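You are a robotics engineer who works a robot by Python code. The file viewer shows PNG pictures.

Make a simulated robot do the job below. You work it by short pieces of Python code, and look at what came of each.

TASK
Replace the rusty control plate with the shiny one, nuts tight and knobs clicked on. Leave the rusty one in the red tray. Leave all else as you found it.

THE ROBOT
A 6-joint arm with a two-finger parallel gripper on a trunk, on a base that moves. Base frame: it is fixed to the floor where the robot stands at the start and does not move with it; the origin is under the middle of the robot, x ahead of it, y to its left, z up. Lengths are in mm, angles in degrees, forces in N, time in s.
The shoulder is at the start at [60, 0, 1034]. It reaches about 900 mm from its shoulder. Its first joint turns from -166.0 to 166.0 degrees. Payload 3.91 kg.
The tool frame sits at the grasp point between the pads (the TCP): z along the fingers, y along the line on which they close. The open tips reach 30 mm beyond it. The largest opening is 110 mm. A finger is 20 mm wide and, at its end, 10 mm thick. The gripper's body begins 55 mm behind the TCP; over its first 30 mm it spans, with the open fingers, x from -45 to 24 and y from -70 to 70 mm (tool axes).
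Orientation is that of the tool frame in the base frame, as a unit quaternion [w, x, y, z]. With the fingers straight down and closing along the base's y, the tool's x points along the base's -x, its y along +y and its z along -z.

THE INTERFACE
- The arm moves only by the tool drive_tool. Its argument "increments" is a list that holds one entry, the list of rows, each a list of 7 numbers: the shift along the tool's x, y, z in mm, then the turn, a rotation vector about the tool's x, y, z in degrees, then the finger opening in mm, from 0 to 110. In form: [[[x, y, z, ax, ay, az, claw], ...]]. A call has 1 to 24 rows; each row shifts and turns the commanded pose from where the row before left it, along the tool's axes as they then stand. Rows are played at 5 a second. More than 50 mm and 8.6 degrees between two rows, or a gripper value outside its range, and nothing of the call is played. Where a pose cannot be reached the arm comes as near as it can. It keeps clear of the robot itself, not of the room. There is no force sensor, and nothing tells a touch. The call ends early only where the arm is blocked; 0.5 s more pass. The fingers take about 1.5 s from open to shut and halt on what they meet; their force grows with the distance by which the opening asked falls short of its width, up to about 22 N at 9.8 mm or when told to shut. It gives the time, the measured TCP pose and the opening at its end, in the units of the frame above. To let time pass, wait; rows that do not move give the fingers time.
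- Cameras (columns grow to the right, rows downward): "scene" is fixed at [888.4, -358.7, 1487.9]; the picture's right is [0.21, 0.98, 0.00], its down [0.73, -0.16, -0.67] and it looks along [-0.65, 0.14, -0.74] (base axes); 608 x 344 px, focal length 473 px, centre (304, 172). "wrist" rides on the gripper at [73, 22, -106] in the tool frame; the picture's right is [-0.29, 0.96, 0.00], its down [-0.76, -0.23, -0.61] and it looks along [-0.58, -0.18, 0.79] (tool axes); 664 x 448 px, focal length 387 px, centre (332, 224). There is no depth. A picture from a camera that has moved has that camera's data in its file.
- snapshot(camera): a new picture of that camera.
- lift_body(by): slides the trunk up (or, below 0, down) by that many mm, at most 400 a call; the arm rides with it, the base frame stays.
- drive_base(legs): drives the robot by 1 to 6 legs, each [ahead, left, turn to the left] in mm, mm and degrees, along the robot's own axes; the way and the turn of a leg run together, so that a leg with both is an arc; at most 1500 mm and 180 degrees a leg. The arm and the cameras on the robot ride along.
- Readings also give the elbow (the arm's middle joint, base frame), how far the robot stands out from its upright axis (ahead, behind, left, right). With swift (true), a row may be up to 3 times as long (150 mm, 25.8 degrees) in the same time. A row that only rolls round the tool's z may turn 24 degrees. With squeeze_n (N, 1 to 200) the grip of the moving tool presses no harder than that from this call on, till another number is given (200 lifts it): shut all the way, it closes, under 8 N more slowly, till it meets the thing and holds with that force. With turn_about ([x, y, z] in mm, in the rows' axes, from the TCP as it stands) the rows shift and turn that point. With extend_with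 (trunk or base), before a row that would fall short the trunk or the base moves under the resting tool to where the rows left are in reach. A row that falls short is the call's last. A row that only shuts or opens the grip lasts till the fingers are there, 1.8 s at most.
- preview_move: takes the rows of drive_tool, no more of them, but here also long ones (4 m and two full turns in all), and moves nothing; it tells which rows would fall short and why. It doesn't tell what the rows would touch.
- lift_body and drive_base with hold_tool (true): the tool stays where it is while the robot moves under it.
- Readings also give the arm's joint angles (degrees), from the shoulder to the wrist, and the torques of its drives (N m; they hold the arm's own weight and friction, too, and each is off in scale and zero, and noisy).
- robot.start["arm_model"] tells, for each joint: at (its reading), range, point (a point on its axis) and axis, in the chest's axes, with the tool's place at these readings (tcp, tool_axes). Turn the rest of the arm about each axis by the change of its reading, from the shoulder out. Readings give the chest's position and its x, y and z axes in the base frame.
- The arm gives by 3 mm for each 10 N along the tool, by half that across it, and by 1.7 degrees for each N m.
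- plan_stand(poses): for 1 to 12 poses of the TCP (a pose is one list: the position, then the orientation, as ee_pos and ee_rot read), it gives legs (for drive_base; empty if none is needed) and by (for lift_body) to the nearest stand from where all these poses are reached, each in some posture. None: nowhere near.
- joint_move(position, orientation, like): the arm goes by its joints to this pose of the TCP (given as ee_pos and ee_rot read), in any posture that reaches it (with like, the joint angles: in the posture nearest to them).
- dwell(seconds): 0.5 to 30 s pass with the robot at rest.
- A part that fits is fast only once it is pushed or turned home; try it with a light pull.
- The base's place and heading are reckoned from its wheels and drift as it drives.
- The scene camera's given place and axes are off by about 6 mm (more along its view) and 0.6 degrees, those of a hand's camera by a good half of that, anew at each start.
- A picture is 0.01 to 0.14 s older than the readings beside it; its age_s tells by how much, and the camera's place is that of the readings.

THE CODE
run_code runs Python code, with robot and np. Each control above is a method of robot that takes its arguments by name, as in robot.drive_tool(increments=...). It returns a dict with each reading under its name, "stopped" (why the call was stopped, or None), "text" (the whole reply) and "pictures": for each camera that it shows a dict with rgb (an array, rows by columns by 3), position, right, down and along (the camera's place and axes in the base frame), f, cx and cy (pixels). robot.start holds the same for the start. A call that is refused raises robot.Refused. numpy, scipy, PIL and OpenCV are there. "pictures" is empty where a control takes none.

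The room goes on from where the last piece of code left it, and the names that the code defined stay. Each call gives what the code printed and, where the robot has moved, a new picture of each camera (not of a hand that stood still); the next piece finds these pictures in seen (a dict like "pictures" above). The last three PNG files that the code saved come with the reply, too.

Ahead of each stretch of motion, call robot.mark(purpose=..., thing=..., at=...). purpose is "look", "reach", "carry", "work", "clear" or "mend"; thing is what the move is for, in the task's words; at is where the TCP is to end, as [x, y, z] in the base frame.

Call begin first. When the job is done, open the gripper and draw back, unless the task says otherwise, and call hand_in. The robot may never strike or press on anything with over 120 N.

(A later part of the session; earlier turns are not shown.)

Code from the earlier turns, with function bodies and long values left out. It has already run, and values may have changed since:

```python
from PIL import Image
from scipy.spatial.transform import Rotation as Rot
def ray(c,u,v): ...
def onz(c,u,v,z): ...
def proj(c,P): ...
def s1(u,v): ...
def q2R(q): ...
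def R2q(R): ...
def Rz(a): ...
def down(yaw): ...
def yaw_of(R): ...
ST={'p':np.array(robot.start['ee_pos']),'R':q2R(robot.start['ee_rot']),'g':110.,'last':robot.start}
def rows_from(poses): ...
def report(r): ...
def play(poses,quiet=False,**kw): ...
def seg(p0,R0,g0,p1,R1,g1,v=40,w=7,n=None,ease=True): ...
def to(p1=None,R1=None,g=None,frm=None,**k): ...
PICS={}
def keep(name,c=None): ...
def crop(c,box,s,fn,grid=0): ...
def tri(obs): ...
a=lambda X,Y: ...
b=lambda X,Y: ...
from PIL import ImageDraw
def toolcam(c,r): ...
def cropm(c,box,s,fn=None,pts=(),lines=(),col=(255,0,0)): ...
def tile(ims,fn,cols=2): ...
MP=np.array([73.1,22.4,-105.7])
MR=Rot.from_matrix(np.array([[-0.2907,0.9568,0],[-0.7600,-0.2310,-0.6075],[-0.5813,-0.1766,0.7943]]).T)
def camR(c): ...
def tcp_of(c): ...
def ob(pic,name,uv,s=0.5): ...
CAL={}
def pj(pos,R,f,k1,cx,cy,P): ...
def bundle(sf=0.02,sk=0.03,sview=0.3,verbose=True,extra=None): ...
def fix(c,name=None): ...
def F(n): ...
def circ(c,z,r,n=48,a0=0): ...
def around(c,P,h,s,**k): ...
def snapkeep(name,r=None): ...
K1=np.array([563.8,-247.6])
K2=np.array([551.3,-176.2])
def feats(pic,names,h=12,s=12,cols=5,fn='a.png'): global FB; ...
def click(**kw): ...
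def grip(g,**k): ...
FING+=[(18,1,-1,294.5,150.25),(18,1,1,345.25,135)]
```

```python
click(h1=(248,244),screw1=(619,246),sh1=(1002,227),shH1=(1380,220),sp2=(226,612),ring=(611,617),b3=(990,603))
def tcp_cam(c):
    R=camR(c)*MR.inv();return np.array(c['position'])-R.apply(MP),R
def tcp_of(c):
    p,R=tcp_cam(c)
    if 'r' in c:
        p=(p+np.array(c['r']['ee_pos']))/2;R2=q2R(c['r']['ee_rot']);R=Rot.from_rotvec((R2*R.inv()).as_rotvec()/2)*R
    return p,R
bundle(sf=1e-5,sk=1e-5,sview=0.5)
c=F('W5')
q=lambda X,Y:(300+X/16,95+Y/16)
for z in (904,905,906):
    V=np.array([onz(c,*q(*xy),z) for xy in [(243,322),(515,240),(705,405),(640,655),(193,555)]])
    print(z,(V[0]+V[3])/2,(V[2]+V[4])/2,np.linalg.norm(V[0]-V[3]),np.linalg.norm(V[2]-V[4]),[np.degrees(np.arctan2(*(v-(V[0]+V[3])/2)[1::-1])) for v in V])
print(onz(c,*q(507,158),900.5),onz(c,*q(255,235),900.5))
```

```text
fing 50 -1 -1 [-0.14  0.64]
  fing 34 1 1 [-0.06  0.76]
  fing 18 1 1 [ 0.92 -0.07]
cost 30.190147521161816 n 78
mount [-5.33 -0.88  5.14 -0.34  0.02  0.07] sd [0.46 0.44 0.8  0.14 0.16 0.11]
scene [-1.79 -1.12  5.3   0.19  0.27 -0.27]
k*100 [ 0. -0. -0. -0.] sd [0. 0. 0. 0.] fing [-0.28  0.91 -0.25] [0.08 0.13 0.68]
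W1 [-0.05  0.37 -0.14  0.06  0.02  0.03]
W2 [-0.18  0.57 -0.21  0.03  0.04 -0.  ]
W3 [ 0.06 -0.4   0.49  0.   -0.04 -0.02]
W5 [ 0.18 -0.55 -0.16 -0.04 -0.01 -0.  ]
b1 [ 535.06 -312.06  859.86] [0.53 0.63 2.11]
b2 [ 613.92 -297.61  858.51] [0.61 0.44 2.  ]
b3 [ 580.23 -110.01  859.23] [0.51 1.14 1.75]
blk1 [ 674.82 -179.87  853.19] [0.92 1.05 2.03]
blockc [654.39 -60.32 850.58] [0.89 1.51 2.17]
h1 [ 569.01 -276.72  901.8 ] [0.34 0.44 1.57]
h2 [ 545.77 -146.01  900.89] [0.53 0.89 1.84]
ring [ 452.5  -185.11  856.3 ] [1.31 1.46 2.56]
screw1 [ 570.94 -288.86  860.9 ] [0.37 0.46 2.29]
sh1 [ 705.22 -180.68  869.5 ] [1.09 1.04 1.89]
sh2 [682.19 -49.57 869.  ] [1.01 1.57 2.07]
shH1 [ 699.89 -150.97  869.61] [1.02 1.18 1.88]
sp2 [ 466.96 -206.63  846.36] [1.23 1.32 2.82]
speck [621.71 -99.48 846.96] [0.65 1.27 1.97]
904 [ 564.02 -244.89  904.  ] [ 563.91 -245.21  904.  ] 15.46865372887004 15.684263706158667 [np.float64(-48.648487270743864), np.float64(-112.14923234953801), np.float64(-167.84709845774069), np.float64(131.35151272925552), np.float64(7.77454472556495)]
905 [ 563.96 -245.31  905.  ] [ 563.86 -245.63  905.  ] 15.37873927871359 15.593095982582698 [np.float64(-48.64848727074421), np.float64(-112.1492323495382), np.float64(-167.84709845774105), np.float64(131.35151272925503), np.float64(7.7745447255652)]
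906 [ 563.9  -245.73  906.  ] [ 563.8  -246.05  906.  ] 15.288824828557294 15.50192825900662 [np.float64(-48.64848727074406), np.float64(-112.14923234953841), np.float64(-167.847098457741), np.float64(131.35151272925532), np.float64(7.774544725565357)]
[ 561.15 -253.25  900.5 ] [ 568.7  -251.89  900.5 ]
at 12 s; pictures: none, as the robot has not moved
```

```python
def TC(c):
    d=dict(c);R=Rot.from_rotvec(CAL['m'][3:],degrees=True)*MR;M=R.as_matrix()
    d['position']=MP+CAL['m'][:3];d['right'],d['down'],d['along']=M[:,0],M[:,1],M[:,2];return d
T=TC(PICS['W5'])
cropm(T,(280,120,380,220),10,'a.png',lines=[circ((0,0),30.5,9.5),circ((0,0),12.5,8)],col=(0,0,255))
for z in (29,30,31,32): print(z,onz(T,328.1,143.9,z))
for z in (11,12,13,14): print(z,onz(T,240+(1155-800)/4,90+328/4,z),onz(T,240+(1155-800)/4,90+488/4,z))
```

```text
29 [ 8.63  2.75 29.  ]
30 [ 8.18  2.6  30.  ]
31 [ 7.72  2.46 31.  ]
32 [ 7.26  2.31 32.  ]
11 [ 7.2   2.57 11.  ] [-8.23 -2.22 11.  ]
12 [ 6.66  2.4  12.  ] [-8.91 -2.44 12.  ]
13 [ 6.12  2.23 13.  ] [-9.59 -2.65 13.  ]
14 [ 5.58  2.06 14.  ] [-10.27  -2.86  14.  ]
at 12 s; pictures: a.png
```

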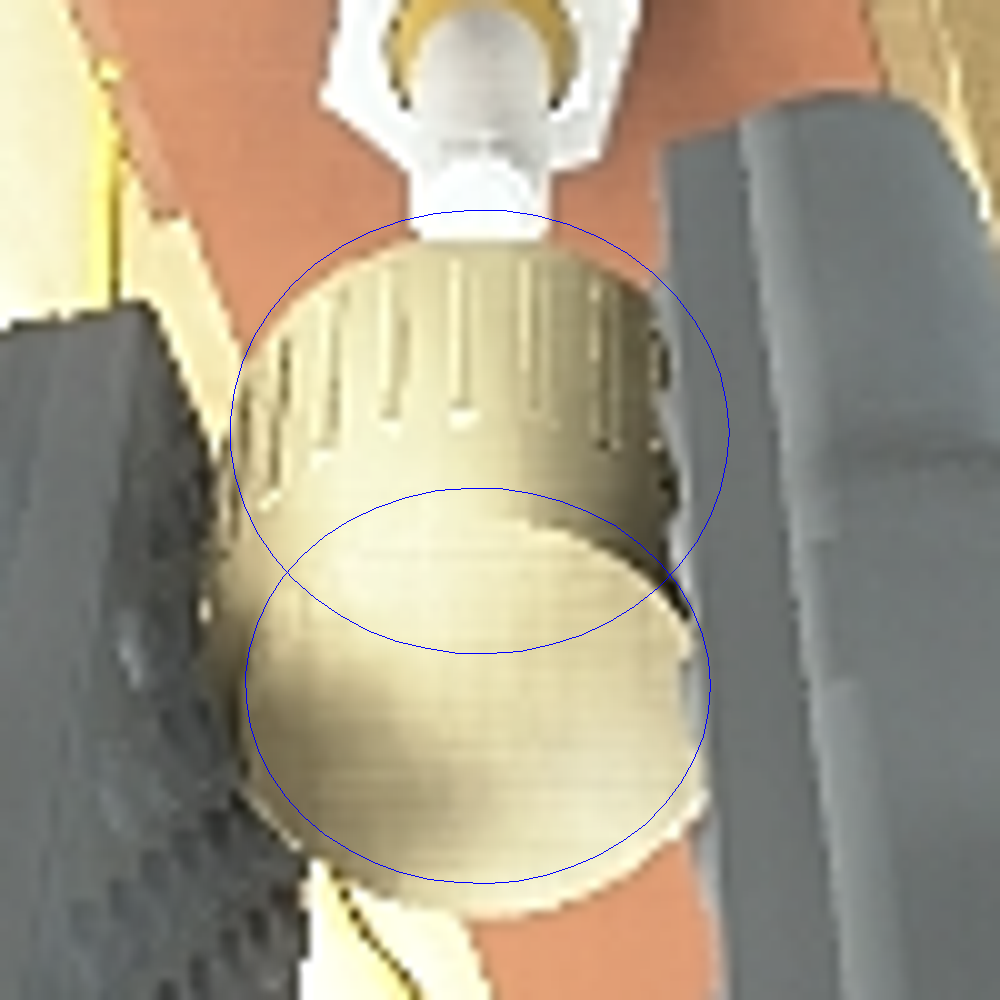

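```python
def path(wps,v=40,w=7.5,blend=25,acc=18,vend=None,frm=None):
    # wps: list of (p,R,g) (None keeps); corners rounded; speed ramps up and down
    cur=frm if frm is not None else (ST['p'],ST['R'],ST['g']);pts=[cur]
    for p_,R_,g_ in wps:
        cur=(cur[0] if p_ is None else np.array(p_,float),cur[1] if R_ is None else R_,cur[2] if g_ is None else g_);pts.append(cur)
    def lerp(A,B,t): return (A[0]+(B[0]-A[0])*t,Rot.from_rotvec((B[1]*A[1].inv()).as_rotvec()*t)*A[1],A[2]+(B[2]-A[2])*t)
    dense=[pts[0]];n=len(pts);prev=pts[0]
    for i in range(1,n):
        A,B=pts[i-1],pts[i];L=max(np.linalg.norm(B[0]-A[0]),1e-6)
        if i<n-1:
            C=pts[i+1];L2=max(np.linalg.norm(C[0]-B[0]),1e-6)
            bl=blend[i-1] if np.ndim(blend) else blend
            E=lerp(A,B,1-min(bl/L,0.5));G=lerp(B,C,min(bl/L2,0.5))
            dense+=[lerp(prev,E,t) for t in np.linspace(0,1,30)[1:]]
            dense+=[lerp(lerp(E,B,t),lerp(B,G,t),t) for t in np.linspace(0,1,30)[1:]];prev=G
        else: dense+=[lerp(prev,B,t) for t in np.linspace(0,1,30)[1:]]
    ds=[max(np.linalg.norm(B[0]-A[0]),(B[1]*A[1].inv()).magnitude()*57.3*v/w,1e-6) for A,B in zip(dense,dense[1:])]
    S=np.r_[0,np.cumsum(ds)];L=S[-1];ae=vend or acc
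    ss=np.linspace(0,L,2001);sm=(ss[1:]+ss[:-1])/2
    vel=np.minimum(v,np.minimum(np.sqrt(2*acc*sm),np.sqrt(2*ae*(L-sm))));tt=np.r_[0,np.cumsum(np.diff(ss)/vel)]
    N=int(np.ceil(tt[-1]));out=[]
    for t in np.linspace(0,tt[-1],N+1)[1:]:
        s=np.interp(t,tt,ss);i=min(np.searchsorted(S,s,'right')-1,len(ds)-1);out.append(lerp(dense[i],dense[i+1],min(1,(s-S[i])/ds[i])))
    return out
ZT=846.7
KA=np.array([578,-378.])
robot.mark(purpose='carry',thing='first knob',at=[*KA,ZT+30])
r=play(path([([*KA,978],None,None),([*KA,ZT+30-0.8],None,None)],blend=55,vend=4))
snapkeep('W6')
```

```text
t 14.3 pos [ 578.8 -378.7  879.6] err [ 0.8 -0.7  3.7] rerr [-0.07 -0.09 -0.32] yaw 100.0 w 17.9 stop None
   q [36.2, 67.5, 0.0, 37.3, 0.0, 75.1, -136.3] tau [-0.04, -19.14, -0.61, -5.37, -0.15, -0.2, -0.07]
W6 cam tcp [ 578.55 -378.63  879.88] -cmd [ 0.55 -0.63  3.98] rot [-0.05 -0.04 -0.26]
at 14 s; pictures: scene, wrist
```

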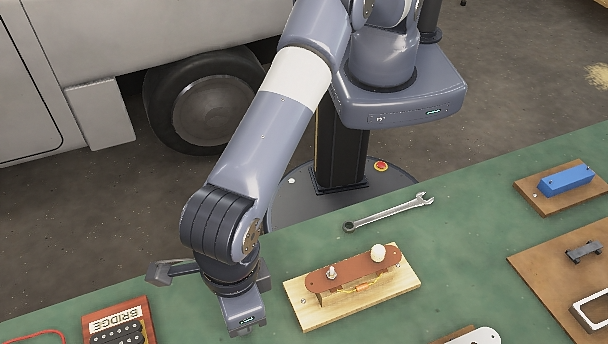

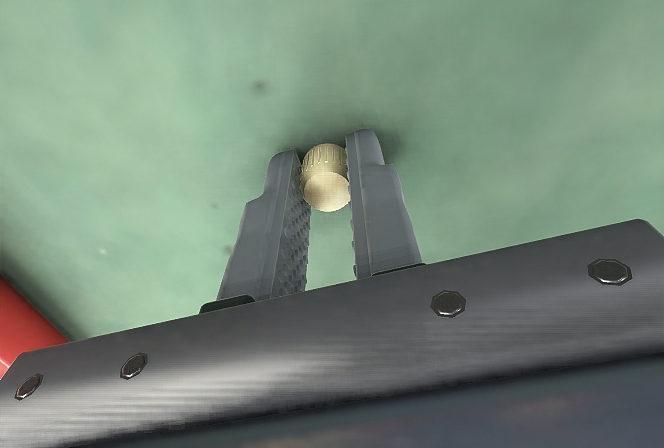

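```python
robot.mark(purpose='clear',thing='first knob',at=[*KA,960])
r=play([(ST['p']+[0,0,3],ST['R'],0)],quiet=True) if False else None
r=play([(ST['p']+[0,0,3],ST['R'],14),(ST['p']+[0,0,3],ST['R'],34)])
snapkeep('W7');PUT1=(ST['p'].copy(),ST['R'])
robot.mark(purpose='reach',thing='second knob',at=[*K2,941])
r=play(path([([*KA,985],None,36),([551.3,-176.2+0.7,985],None,36)],blend=50))
snapkeep('W8')
feats('W8',['h2','sh1','shH1','sh2','sp2','ring','b3','speck'],h=16,s=12,cols=4)
crop(PICS['W7'],(240,90,440,290),4,'b.png')
```

```text
t 15.0 pos [ 576.9 -379.8  879.7] err [-1.1 -1.8  0.8] rerr [ 0.09 -0.07 -0.32] yaw 100.0 w 33.7 stop None
   q [36.3, 67.3, 0.0, 37.7, 0.0, 75.0, -136.3] tau [-0.62, -23.37, -0.34, -6.56, 0.01, -0.17, -0.09]
W7 cam tcp [ 576.6  -379.14  879.82] -cmd [-1.4  -1.14  0.92] rot [ 0.02 -0.05 -0.27]
t 17.6 pos [ 551.  -175.7  986.4] err [-0.3 -0.2  1.4] rerr [-0.25  0.06 -0.32] yaw 100.0 w 36.0 stop None
   q [19.7, 40.4, 0.0, 68.7, -0.2, 70.8, -119.7] tau [-0.77, -17.85, -0.63, -6.78, 0.01, -0.07, -0.03]
W8 cam tcp [ 551.13 -175.52  986.34] -cmd [-0.17 -0.02  1.34] rot [-0.24  0.09 -0.27]
at 18 s; pictures: scene, wrist, a.png, b.png
```

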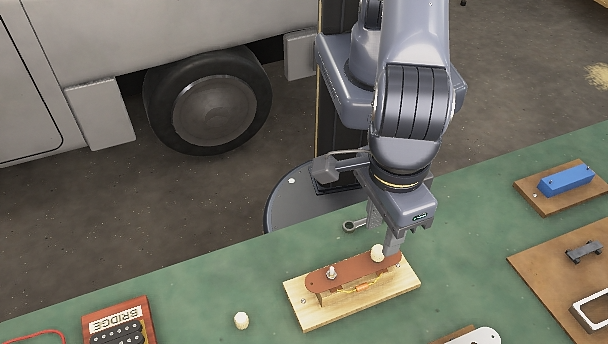

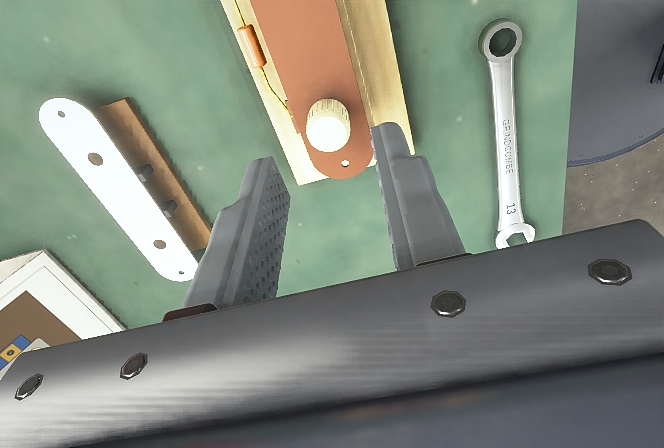

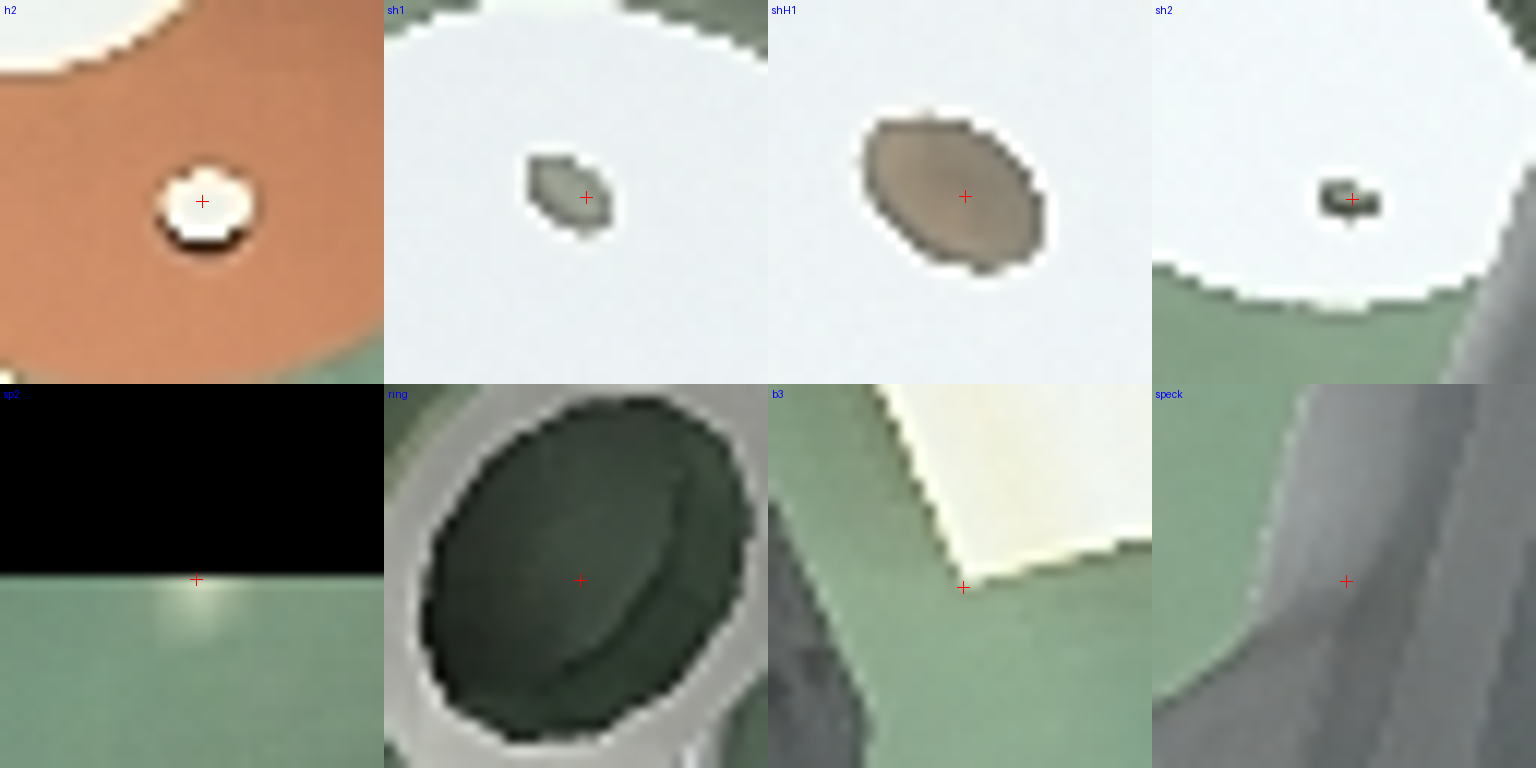

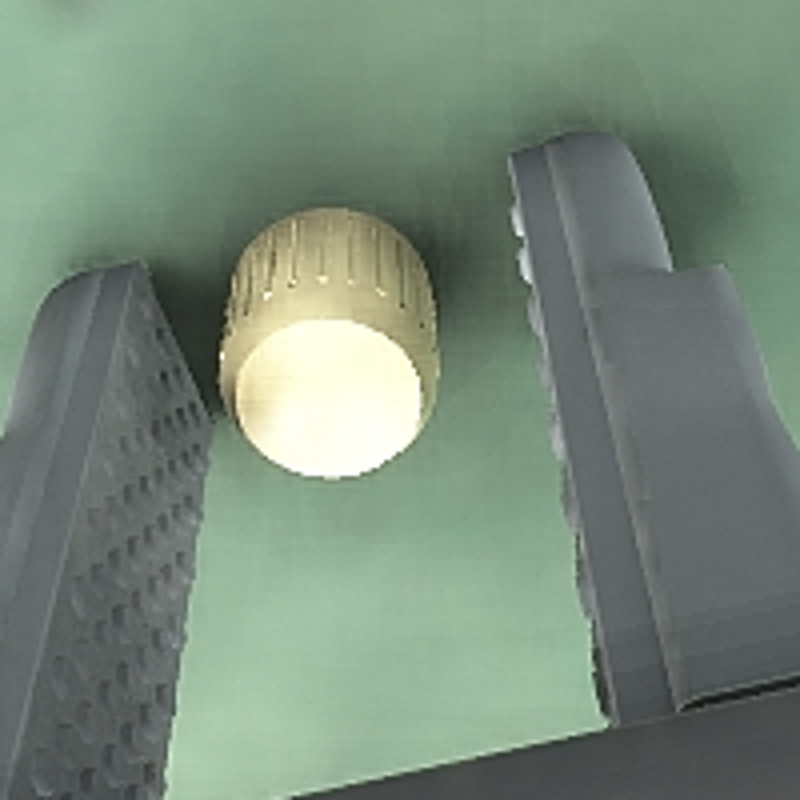

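```python
click(h2=(207,210),sh1=(570,194),shH1=(954,194),sh2=(1349,202),ring=(587,569),b3=(969,583))
EX=lambda P:[(P['speck'][2]-849.6)/0.8,(P['sp2'][2]-849.6)/0.8,(P['h1'][2]-P['h2'][2])/0.2,(P['b1'][2]-P['b2'][2])/.3,(P['b3'][2]-P['b2'][2])/.3,(P['sh1'][2]-P['sh2'][2])/.3,(P['sh1'][2]-P['shH1'][2])/.3]
bundle(sf=1e-5,sk=1e-5,sview=0.5,extra=EX)
S8=keep('S8',seen['scene'])
crop(PICS['W8'],(450,5,560,260),5,'a.png')
crop(PICS['W8'],(25,85,235,295),6,'b.png')
```

```text
fing 50 -1 -1 [-0.14  0.61]
  fing 34 1 1 [-0.06  0.77]
  fing 18 1 1 [ 0.92 -0.07]
cost 35.39646348233356 n 97
mount [-5.09 -0.62  4.98 -0.25 -0.08  0.1 ] sd [0.39 0.37 0.75 0.12 0.12 0.1 ]
scene [-4.16 -0.53  4.11  0.18  0.21 -0.21]
k*100 [ 0.  0. -0.  0.] sd [0. 0. 0. 0.] fing [-0.26  0.93 -0.49] [0.08 0.13 0.63]
W1 [-0.09  0.3  -0.16  0.05  0.04  0.01]
W2 [-0.24  0.55 -0.2   0.02  0.03  0.01]
W3 [ 0.09 -0.32  0.86  0.02 -0.04 -0.01]
W5 [ 0.16 -0.55 -0.04 -0.04 -0.02  0.01]
W8 [ 0.1   0.03 -0.34  0.01  0.01  0.  ]
b1 [ 535.1  -312.17  861.04] [0.5  0.56 1.04]
b2 [ 613.41 -297.68  861.01] [0.46 0.4  1.  ]
b3 [ 580.07 -110.99  861.03] [0.45 0.8  0.99]
blk1 [ 674.25 -180.57  855.23] [0.8  0.83 1.37]
blockc [653.79 -61.8  853.02] [0.75 1.04 1.41]
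h1 [ 568.93 -276.91  903.23] [0.31 0.36 0.96]
h2 [ 545.71 -146.79  903.22] [0.39 0.63 0.97]
ring [ 453.35 -185.9   858.36] [0.71 0.73 1.32]
screw1 [ 570.88 -288.95  862.89] [0.35 0.42 1.74]
sh1 [ 704.47 -181.43  871.52] [0.7  0.63 0.98]
sh2 [681.36 -51.17 871.5 ] [0.71 1.03 0.98]
shH1 [ 699.25 -151.81  871.53] [0.7  0.73 0.99]
sp2 [ 468.13 -207.75  849.46] [0.6  0.62 0.76]
speck [ 621.34 -100.76  849.42] [0.56 0.77 0.71]
at 18 s; pictures: a.png, b.png
```

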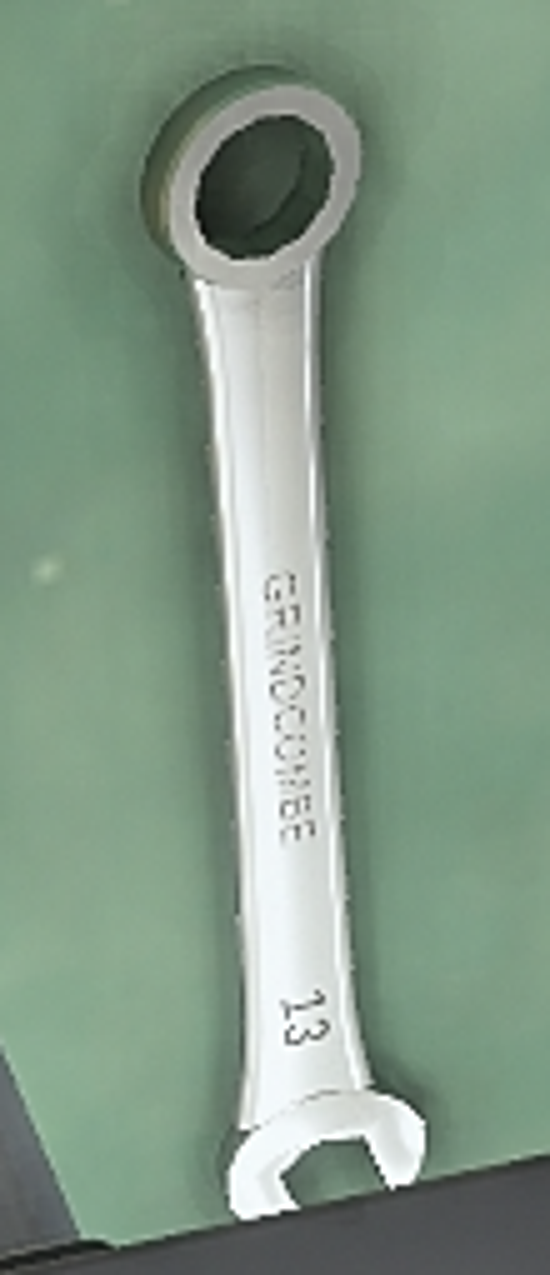

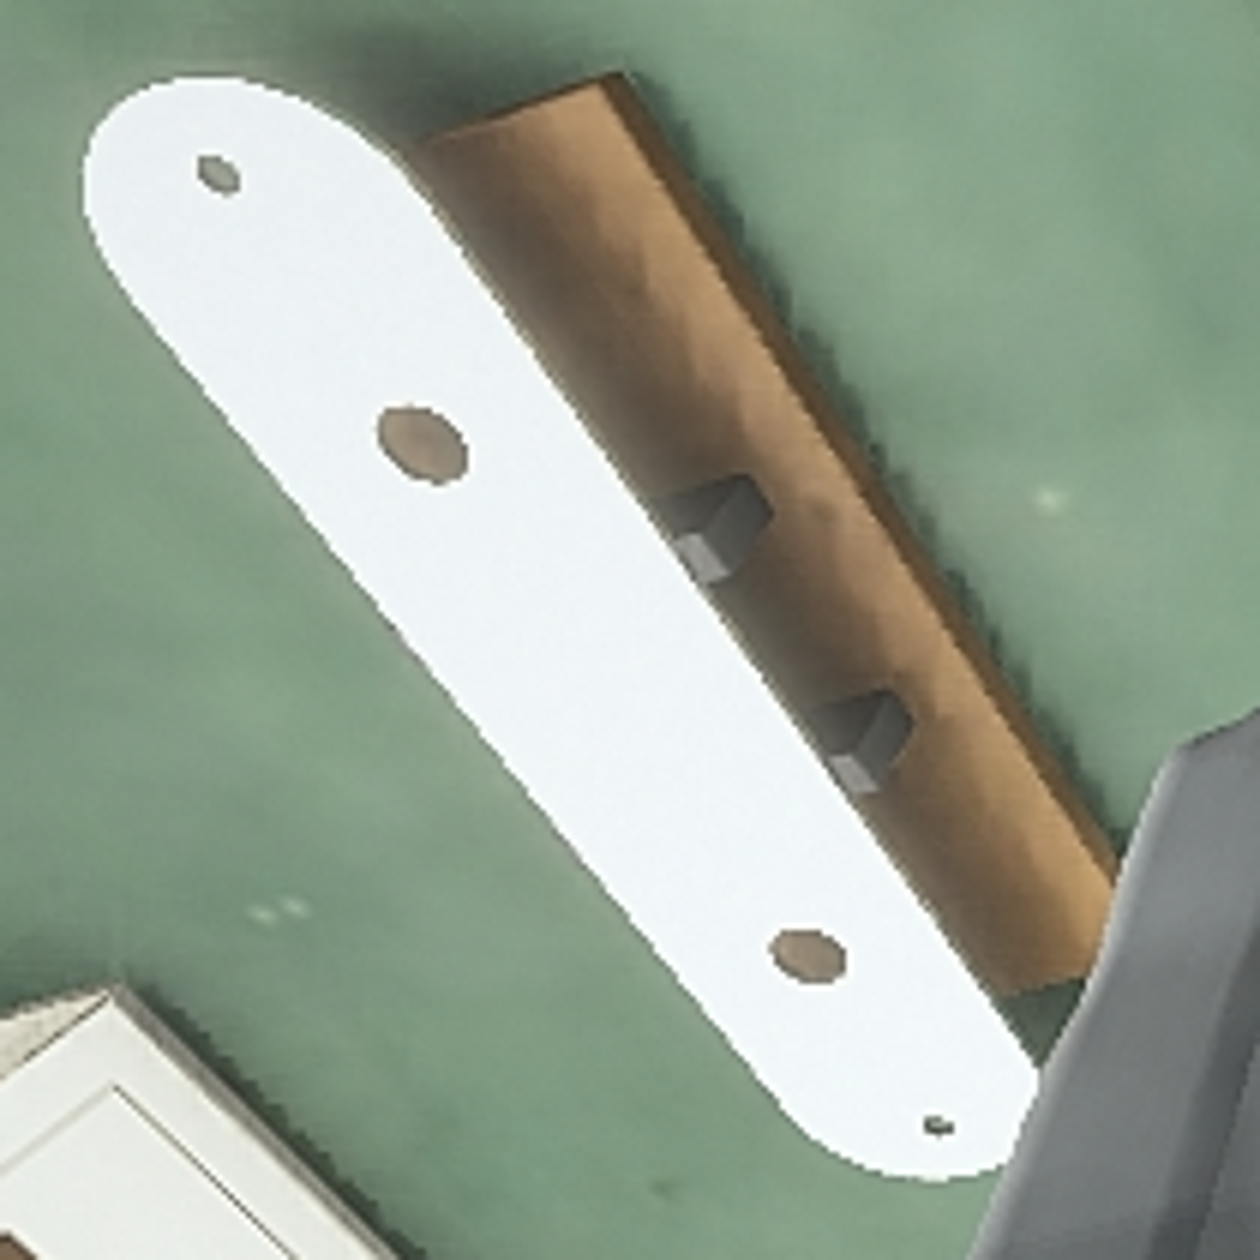

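```python
K1=np.array([563.64,-247.29]);K2=np.array([551.0,-176.41]);ZT=849.6;ZP=903.2
robot.mark(purpose='reach',thing='second knob',at=[*K2,942])
r=play(to([550.8,-176.0,942],None,34,v=20))
snapkeep('W9')
T=TC(PICS['W9']);c=F('W9')
ims=[around(c,[*K2,921],60,6,lines=[circ(K2,912,9.5),circ(K2,930,8)],col=(0,0,255))]
r=grip(0);snapkeep('W10');GK2=(ST['p'].copy(),ST['R'])
robot.mark(purpose='work',thing='second knob',at=[*K2,982])
r=play(to(ST['p']+[0,0,42],v=7))
snapkeep('W11')
ims+=[crop(PICS[n],(270,100,390,220),6,'a.png') for n in('W10','W11')]
tile(ims,'a.png',3)
```

```text
t 18.8 pos [ 550.6 -176.8  943.8] err [-0.2 -0.8  1.8] rerr [-0.18  0.15 -0.32] yaw 100.0 w 33.9 stop None
   q [19.9, 43.6, 0.0, 71.3, -0.2, 65.1, -119.8] tau [-0.6, -17.94, -0.48, -6.53, -0.03, -0.03, -0.03]
W9 cam tcp [ 550.9  -177.34  943.87] -cmd [ 0.1  -1.34  1.87] rot [-0.14  0.12 -0.23]
t 19.6 pos [ 550.9 -176.4  944.1] err [ 0.1 -0.4  2.1] rerr [-0.18  0.15 -0.32] yaw 100.0 w 18.0 stop None
   q [19.8, 43.6, 0.0, 71.3, -0.2, 65.2, -119.8] tau [-0.21, -18.56, -0.36, -5.7, -0.13, 0.17, -0.04]
W10 cam tcp [ 551.19 -177.    944.22] -cmd [ 0.39 -1.    2.22] rot [-0.14  0.12 -0.23]
t 21.6 pos [ 552.3 -177.7  984.3] err [ 1.5 -1.7  0.3] rerr [-0.18  0.15 -0.32] yaw 100.0 w 17.9 stop None
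   q [19.8, 40.6, 0.0, 68.6, -0.2, 70.8, -119.8] tau [-0.87, -17.57, -0.4, -6.68, -0.1, -0.03, -0.01]
W11 cam tcp [ 551.62 -177.01  984.47] -cmd [ 0.82 -1.01  0.47] rot [-0.14  0.12 -0.29]
at 22 s; pictures: scene, wrist
```

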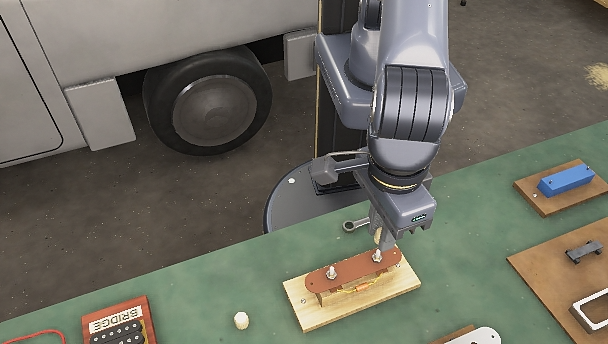

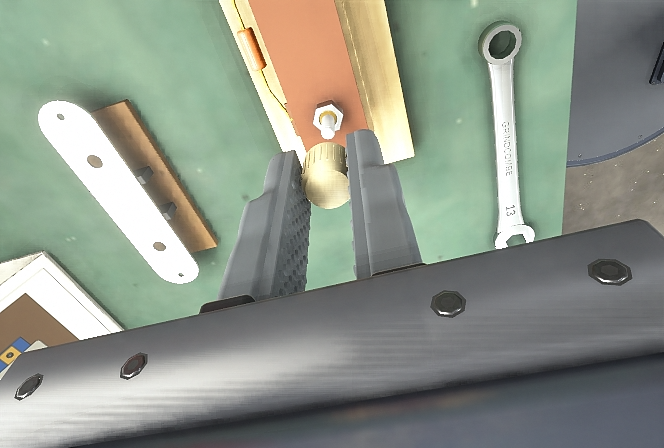

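```python
def crop(c,box,s,fn=None):
    im=Image.fromarray(c['rgb']).crop(box).resize(((box[2]-box[0])*s,(box[3]-box[1])*s),Image.BICUBIC)
    if fn: im.save(fn)
    return im
tile(ims,'d.png',3)
crop(PICS['W11'],(300,90,360,150),16,'e.png')
feats('W11',['h2','sh1','shH1','sh2','blockc','ring','b3','speck'],h=16,s=12,cols=4,fn='f.png')
```

```text
at 22 s; pictures: e.png, f.png
```

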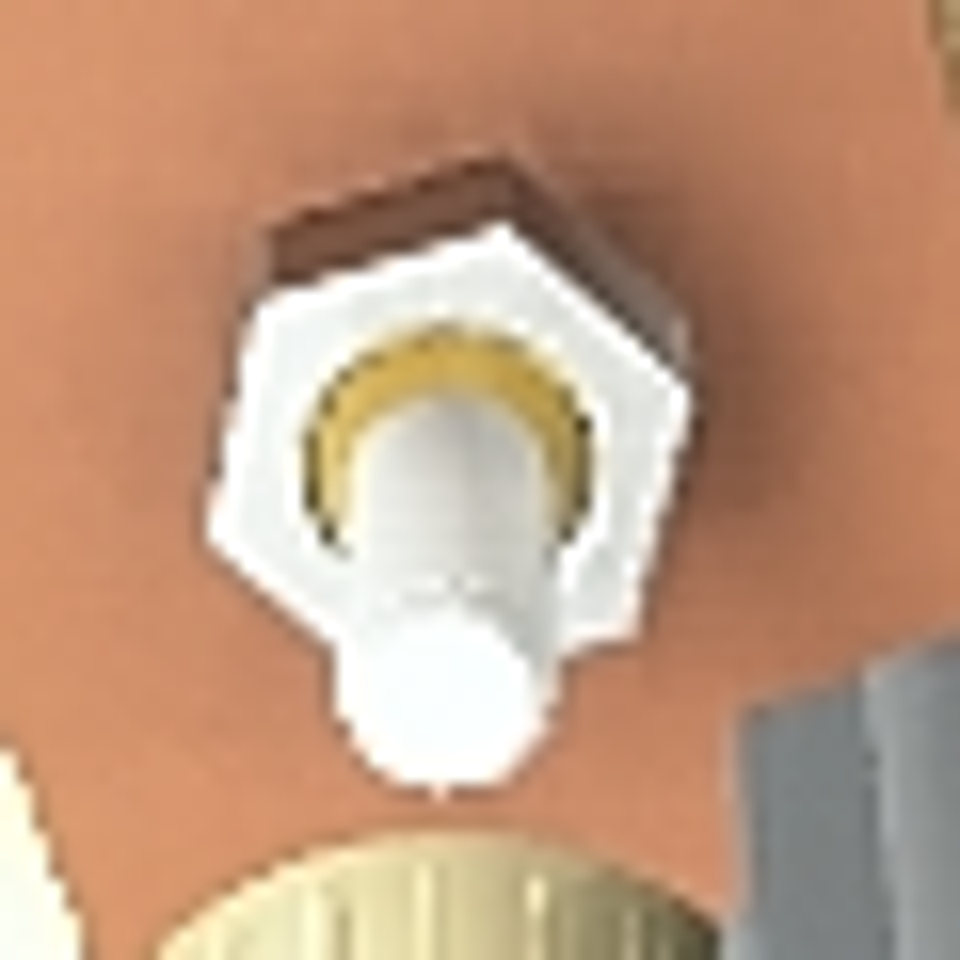

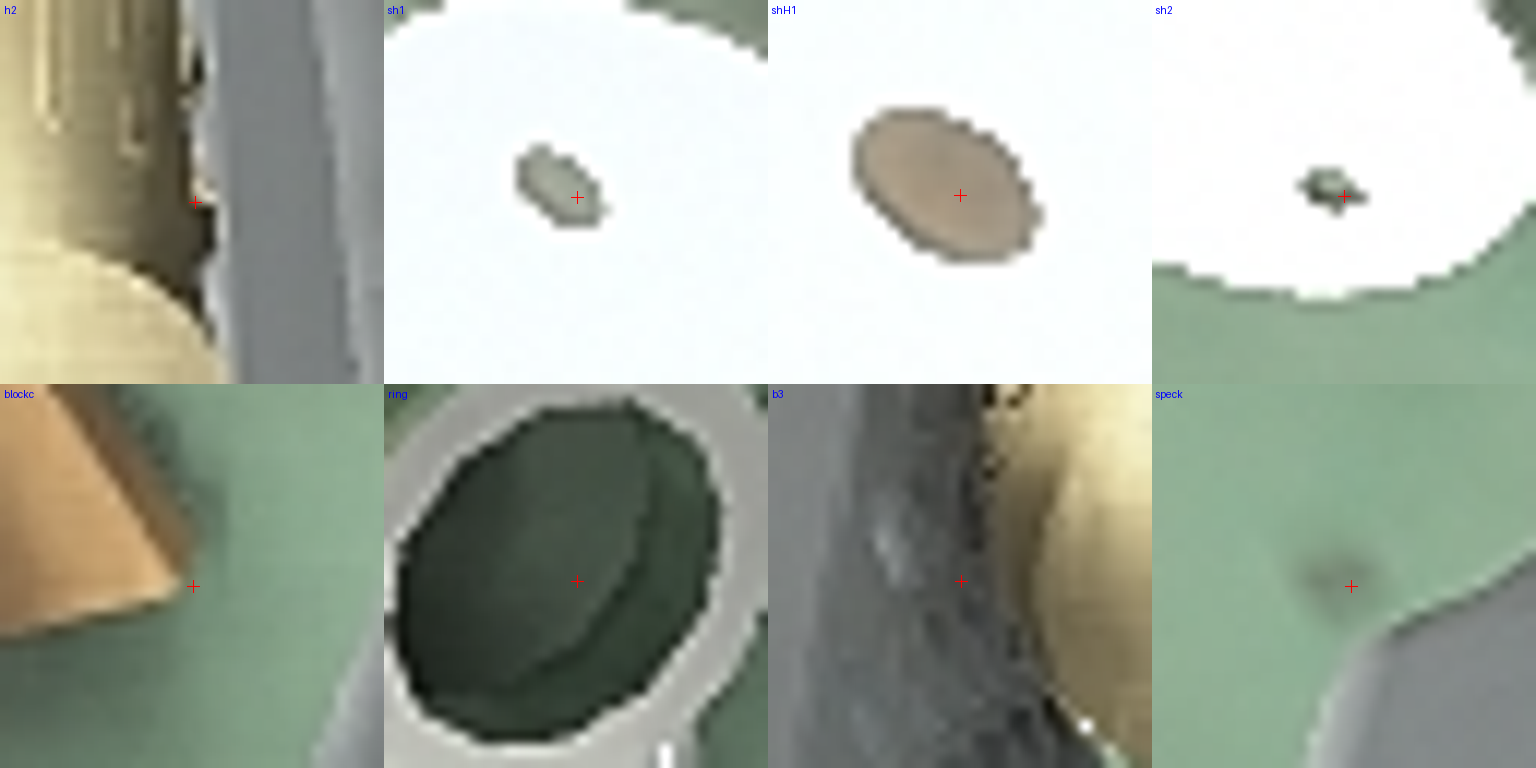

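```python
click(sh1=(561,187),shH1=(946,185),sh2=(1332,190),blockc=(180,592),ring=(557,573),speck=(1337,581))
KB=np.array([562,-48.])
robot.mark(purpose='carry',thing='second knob',at=[*KB,882])
r=play(path([([*KB,984],None,None),([*KB,880.2],None,None)],blend=55,vend=4))
snapkeep('W12')
```

```text
t 24.3 pos [562.6 -49.6 881. ] err [ 0.6 -1.6  0.8] rerr [-0.18  0.15 -0.32] yaw 100.0 w 17.9 stop None
   q [5.6, 47.1, 0.0, 77.8, -0.2, 55.2, -105.5] tau [-0.4, -18.53, -0.3, -5.34, 0.03, -0.09, -0.08]
W12 cam tcp [562.27 -48.49 880.87] -cmd [ 0.27 -0.49  0.67] rot [-0.13  0.19 -0.27]
at 24 s; pictures: scene, wrist
```

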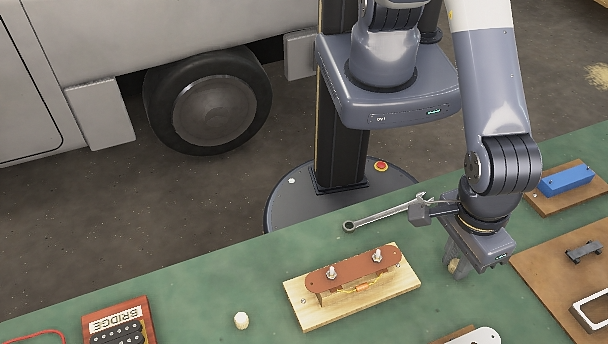

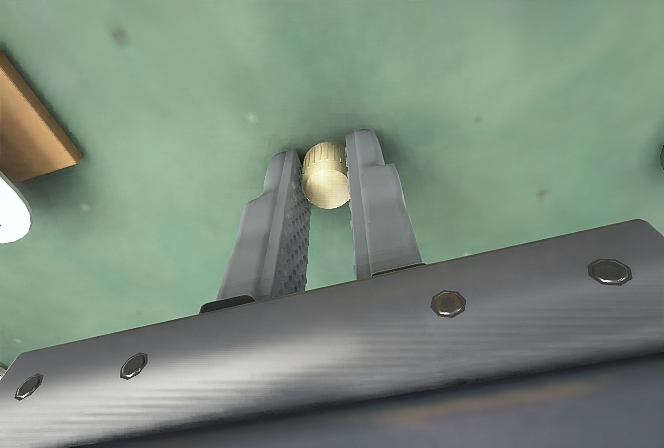

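```python
import cv2
bundle(sf=1e-5,sk=1e-5,sview=0.5,extra=EX,verbose=False)
def ortho(c,ctr,z,hw,hh,s,ang=0,fn=None,lines=(),grid=0,col=(255,0,0),gain=None):
    # picture x = along direction ang (deg), picture up = ang+90 : a true view from above
    ex=np.array([np.cos(np.radians(ang)),np.sin(np.radians(ang))]);ey=np.array([-ex[1],ex[0]])
    W,H=int(2*hw*s),int(2*hh*s)
    X,Y=np.meshgrid((np.arange(W)+.5)/s-hw,hh-(np.arange(H)+.5)/s)
    P=np.dstack([ctr[0]+X*ex[0]+Y*ey[0],ctr[1]+X*ex[1]+Y*ey[1],np.full_like(X,z)])-c['position']
    zz=P@c['along'];u=c['cx']+c['f']*(P@c['right'])/zz-.5;v=c['cy']+c['f']*(P@c['down'])/zz-.5
    A=cv2.remap(np.ascontiguousarray(c['rgb']),u.astype('f4'),v.astype('f4'),cv2.INTER_CUBIC)
    if gain: A=np.clip((A.astype(float)-gain[0])*255/(gain[1]-gain[0]),0,255).astype('u1')
    im=Image.fromarray(A);d=ImageDraw.Draw(im)
    f=lambda p:(((np.array(p[:2])-ctr[:2])@ex+hw)*s,(hh-(np.array(p[:2])-ctr[:2])@ey)*s)
    if grid:
        for gx in np.arange(-int(hw/grid),int(hw/grid)+1)*grid:
            for gy in np.arange(-int(hh/grid),int(hh/grid)+1)*grid:
                x,y=(gx+hw)*s,(hh-gy)*s;k=5 if gx==0 and gy==0 else 2;d.line([x-k,y,x+k,y],fill=col);d.line([x,y-k,x,y+k],fill=col)
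    for L in lines: d.line([f(p) for p in L],fill=col)
    if fn: im.save(fn)
    return im
RG=CAL['P']['ring'];print(RG)
ctr=RG[:2]+75*np.array([np.cos(np.radians(100)),np.sin(np.radians(100))])
tile([ortho(F(n),ctr,856,95,20,9,100,grid=10) for n in('W8','W11','S0')],'a.png',1)
tile([ortho(F(n),RG,RG[2],14,14,22,100,grid=5) for n in('W2','W3','W5','W8','W11')],'b.png',3)
```

```text
[ 453.66 -186.08  858.52]
at 24 s; pictures: a.png, b.png
```

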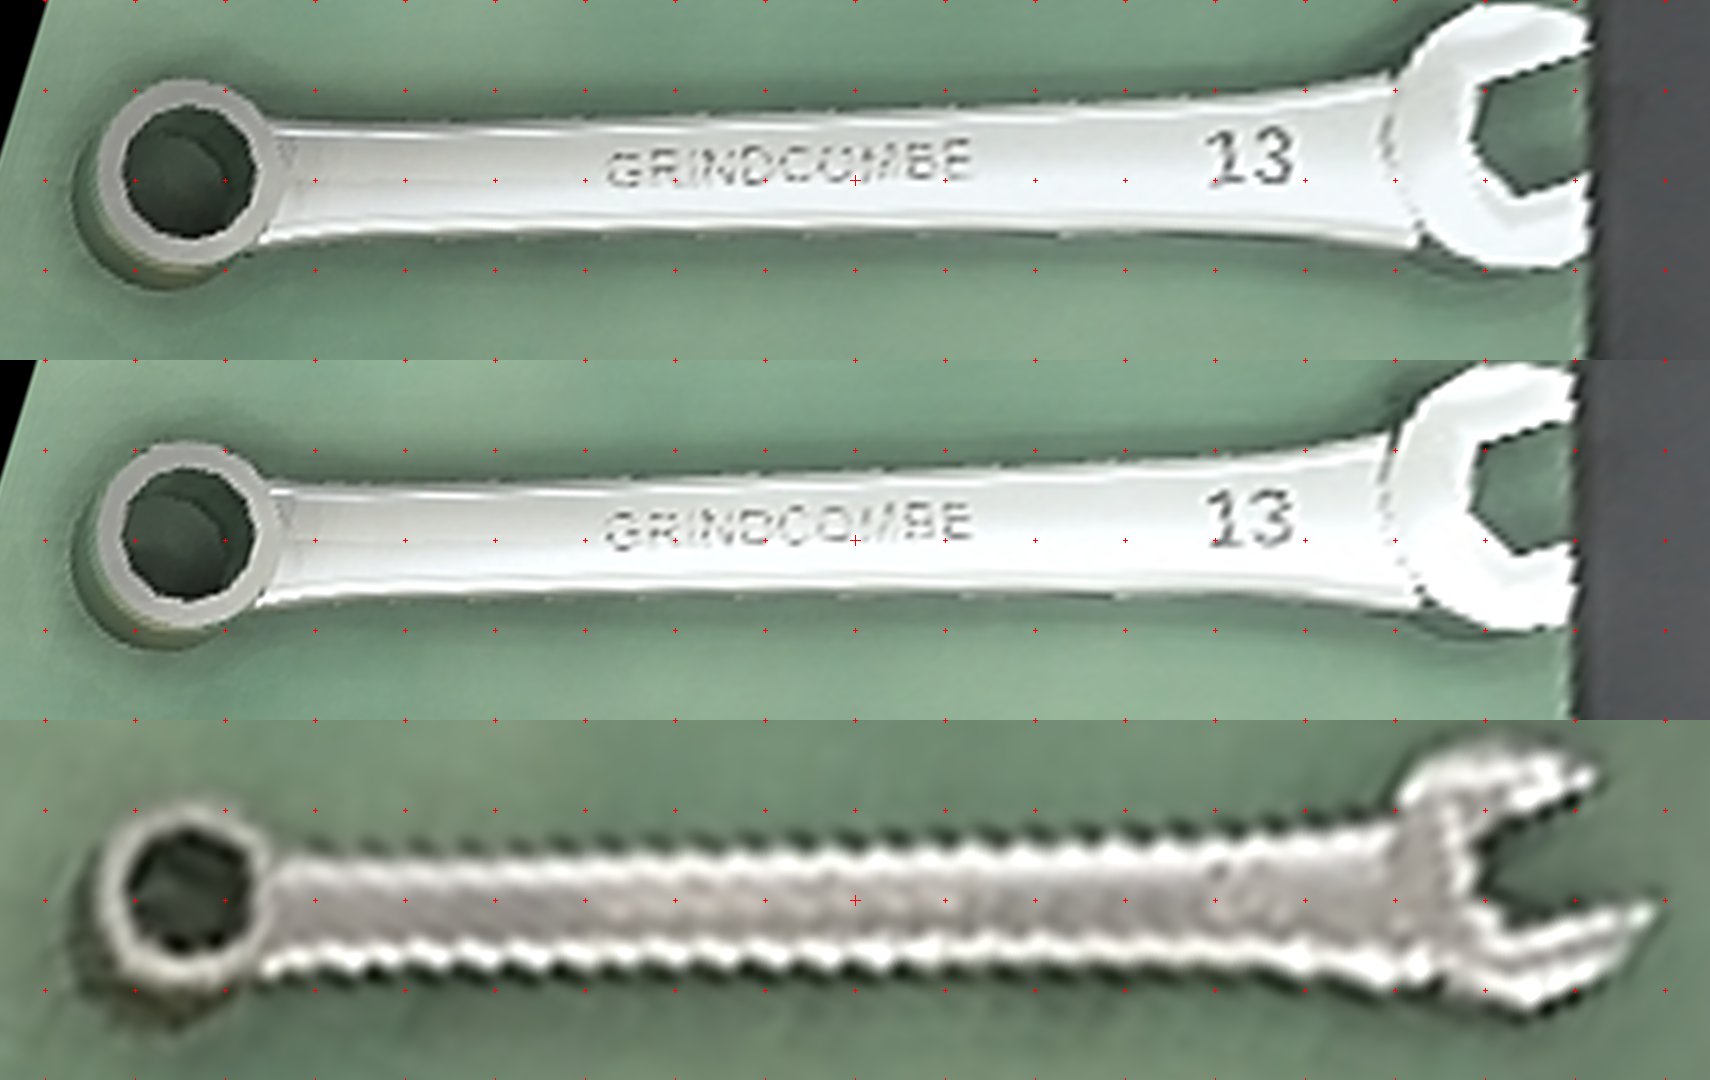

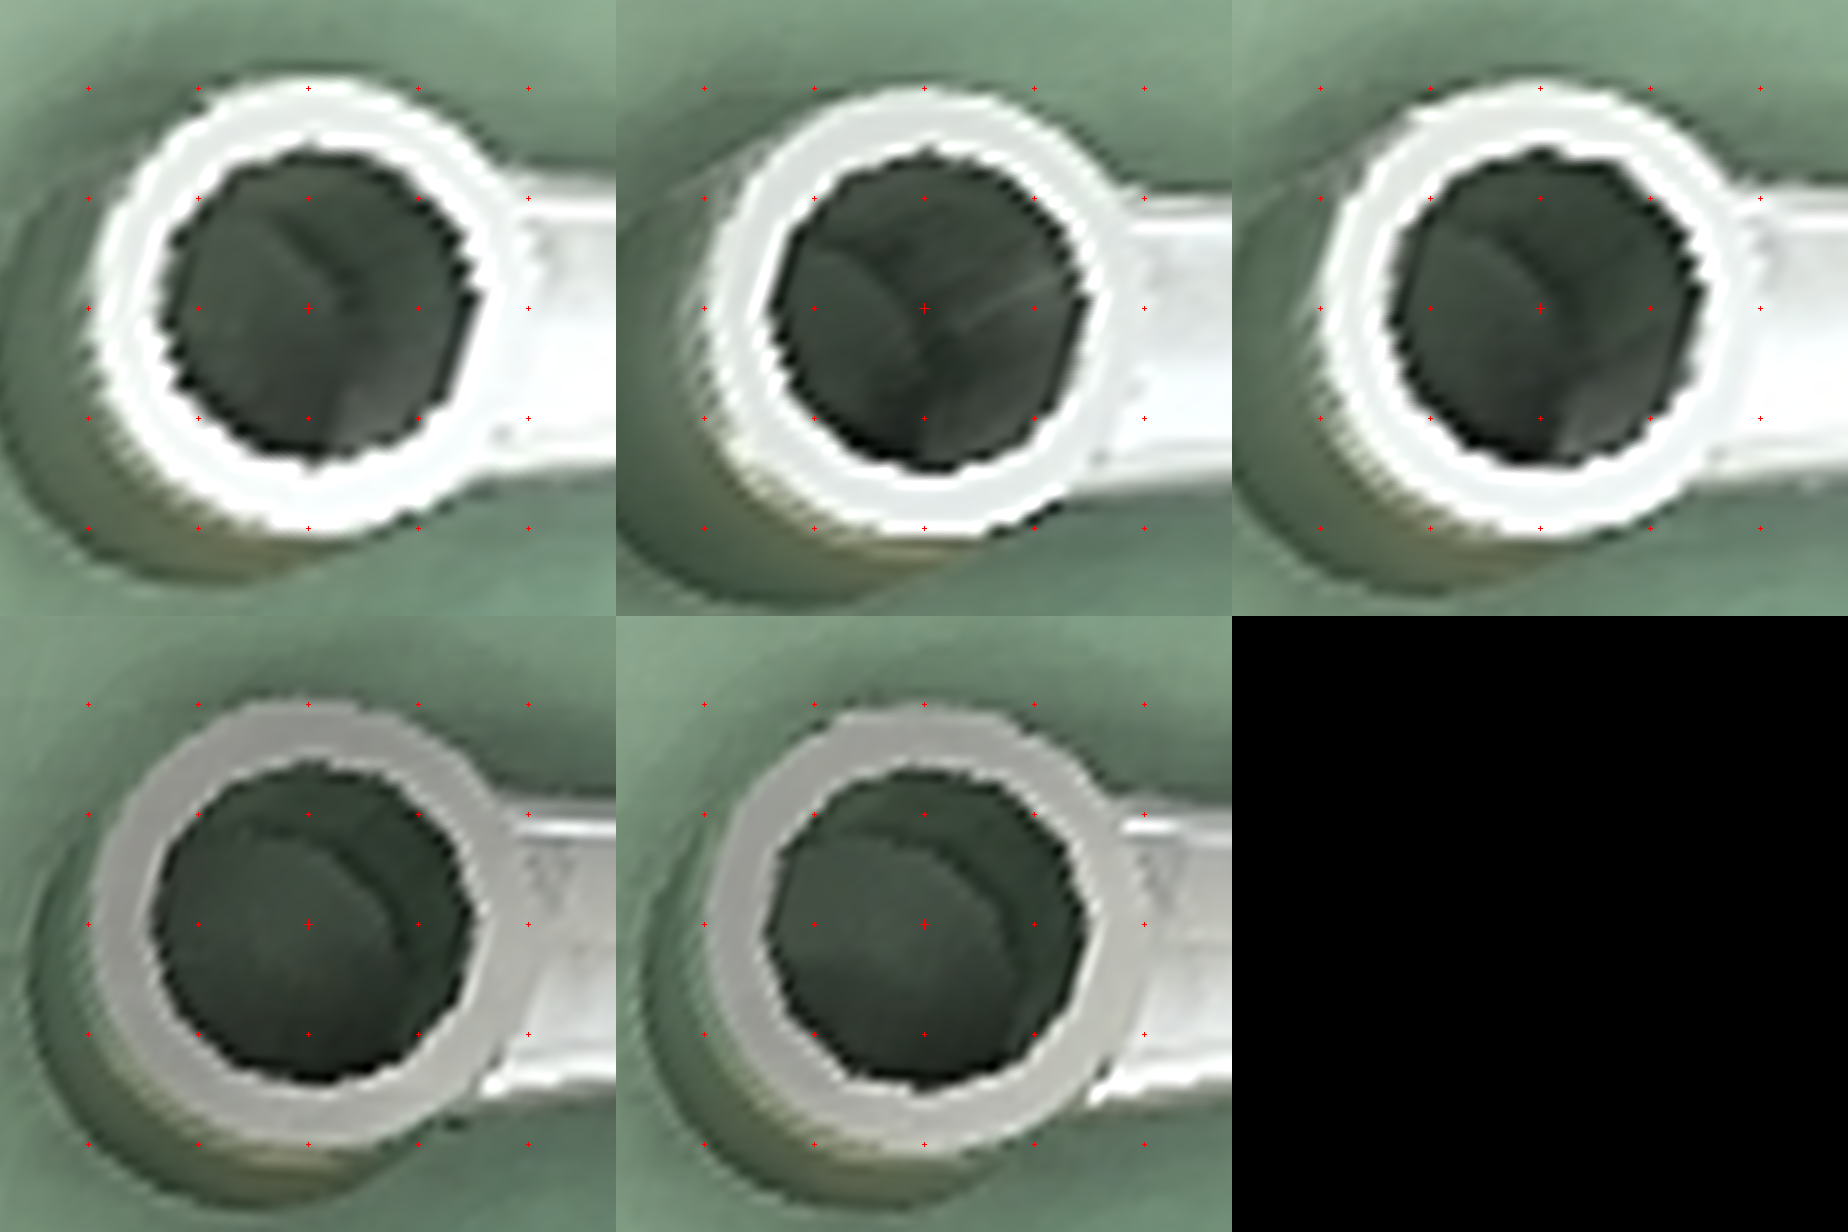

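```python
robot.mark(purpose='clear',thing='second knob',at=[*KB,930])
r=play([(ST['p'],ST['R'],34)]);snapkeep('W13');PUT2=(ST['p'].copy(),ST['R'])
uS=np.array([np.cos(np.radians(101.4)),np.sin(np.radians(101.4))])
H=RG[:2]+uS*128
robot.mark(purpose='reach',thing='spanner',at=[*(RG[:2]+uS*103),881])
r=play(path([([*KB,935],None,36),([500,-52,935],down(10),36),([*H,925],down(-78.3),36)],blend=[18,30],w=8.4))
snapkeep('W14')
```

```text
t 25.1 pos [562.5 -49.1 881.4] err [ 0.5 -1.1  1.2] rerr [-0.1   0.23 -0.32] yaw 100.0 w 33.5 stop None
   q [5.5, 47.0, 0.0, 77.8, -0.2, 55.3, -105.4] tau [-0.61, -18.08, -0.48, -5.56, -0.04, -0.02, -0.04]
W13 cam tcp [562.3  -48.4  881.73] -cmd [ 0.3  -0.4   1.53] rot [-0.13  0.22 -0.27]
t 30.3 pos [429.2 -60.9 926.1] err [-0.82 -0.5   0.87] rerr [-0.09  0.07 -0.42] yaw -76.7 w 36.1 stop None
   q [9.4, 26.8, 0.0, 103.5, -0.1, 49.6, 67.3] tau [-1.21, -11.95, -0.43, -5.04, -0.03, 0.06, -0.06]
t 31.0 pos [427.2 -60.5 926.4] err [-1.16  0.1   1.4 ] rerr [-0.09  0.07 -0.09] yaw -78.4 w 36.1 stop None
   q [9.4, 26.6, 0.0, 103.8, -0.2, 49.7, 69.2] tau [-1.14, -11.82, -0.3, -5.43, -0.13, -0.01, 0.01]
W14 cam tcp [427.26 -61.2  926.87] -cmd [-1.1  -0.59  1.87] rot [-0.09  0.08 -0.09]
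at 31 s; pictures: scene, wrist
```

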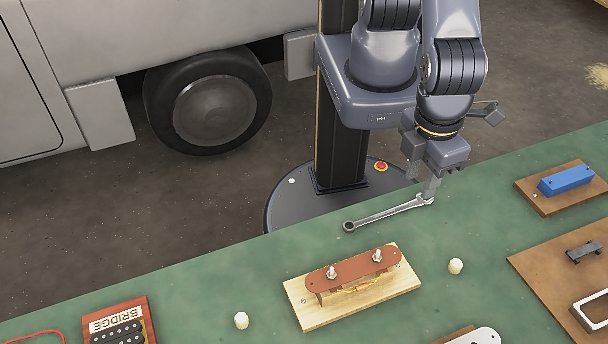

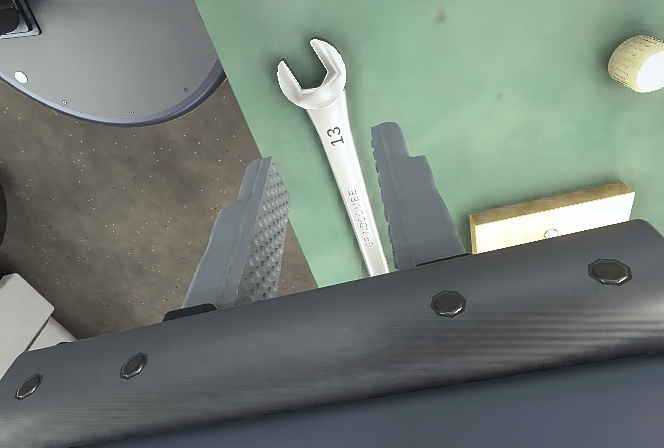

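```python
S14=keep('S14',seen['scene'])
b4=onz(F('S0'),*s1(745,370),861);print(b4)
spA=onz(F('W12'),541,194,ZT);spB=onz(F('W12'),478,119,ZT);print(spA,spB)
feats('W14',['b3',('b4',b4),('spA',spA),('spB',spB)],h=16,s=12,cols=4,fn='a.png');FB14=FB
feats('W12',[('spA',spA),('spB',spB),'speck','blockc'],h=16,s=12,cols=4,fn='b.png');FB12=FB
HC=RG[:2]+uS*151
tile([ortho(F(n),HC,855.5,30,20,18,101.4,grid=5) for n in('W14','W11')],'c.png',1)
```

```text
[ 501.99 -125.55  861.  ]
[477.89 -23.51 849.6 ] [506.8 -59.2 849.6]
at 31 s; pictures: a.png, b.png, c.png
```

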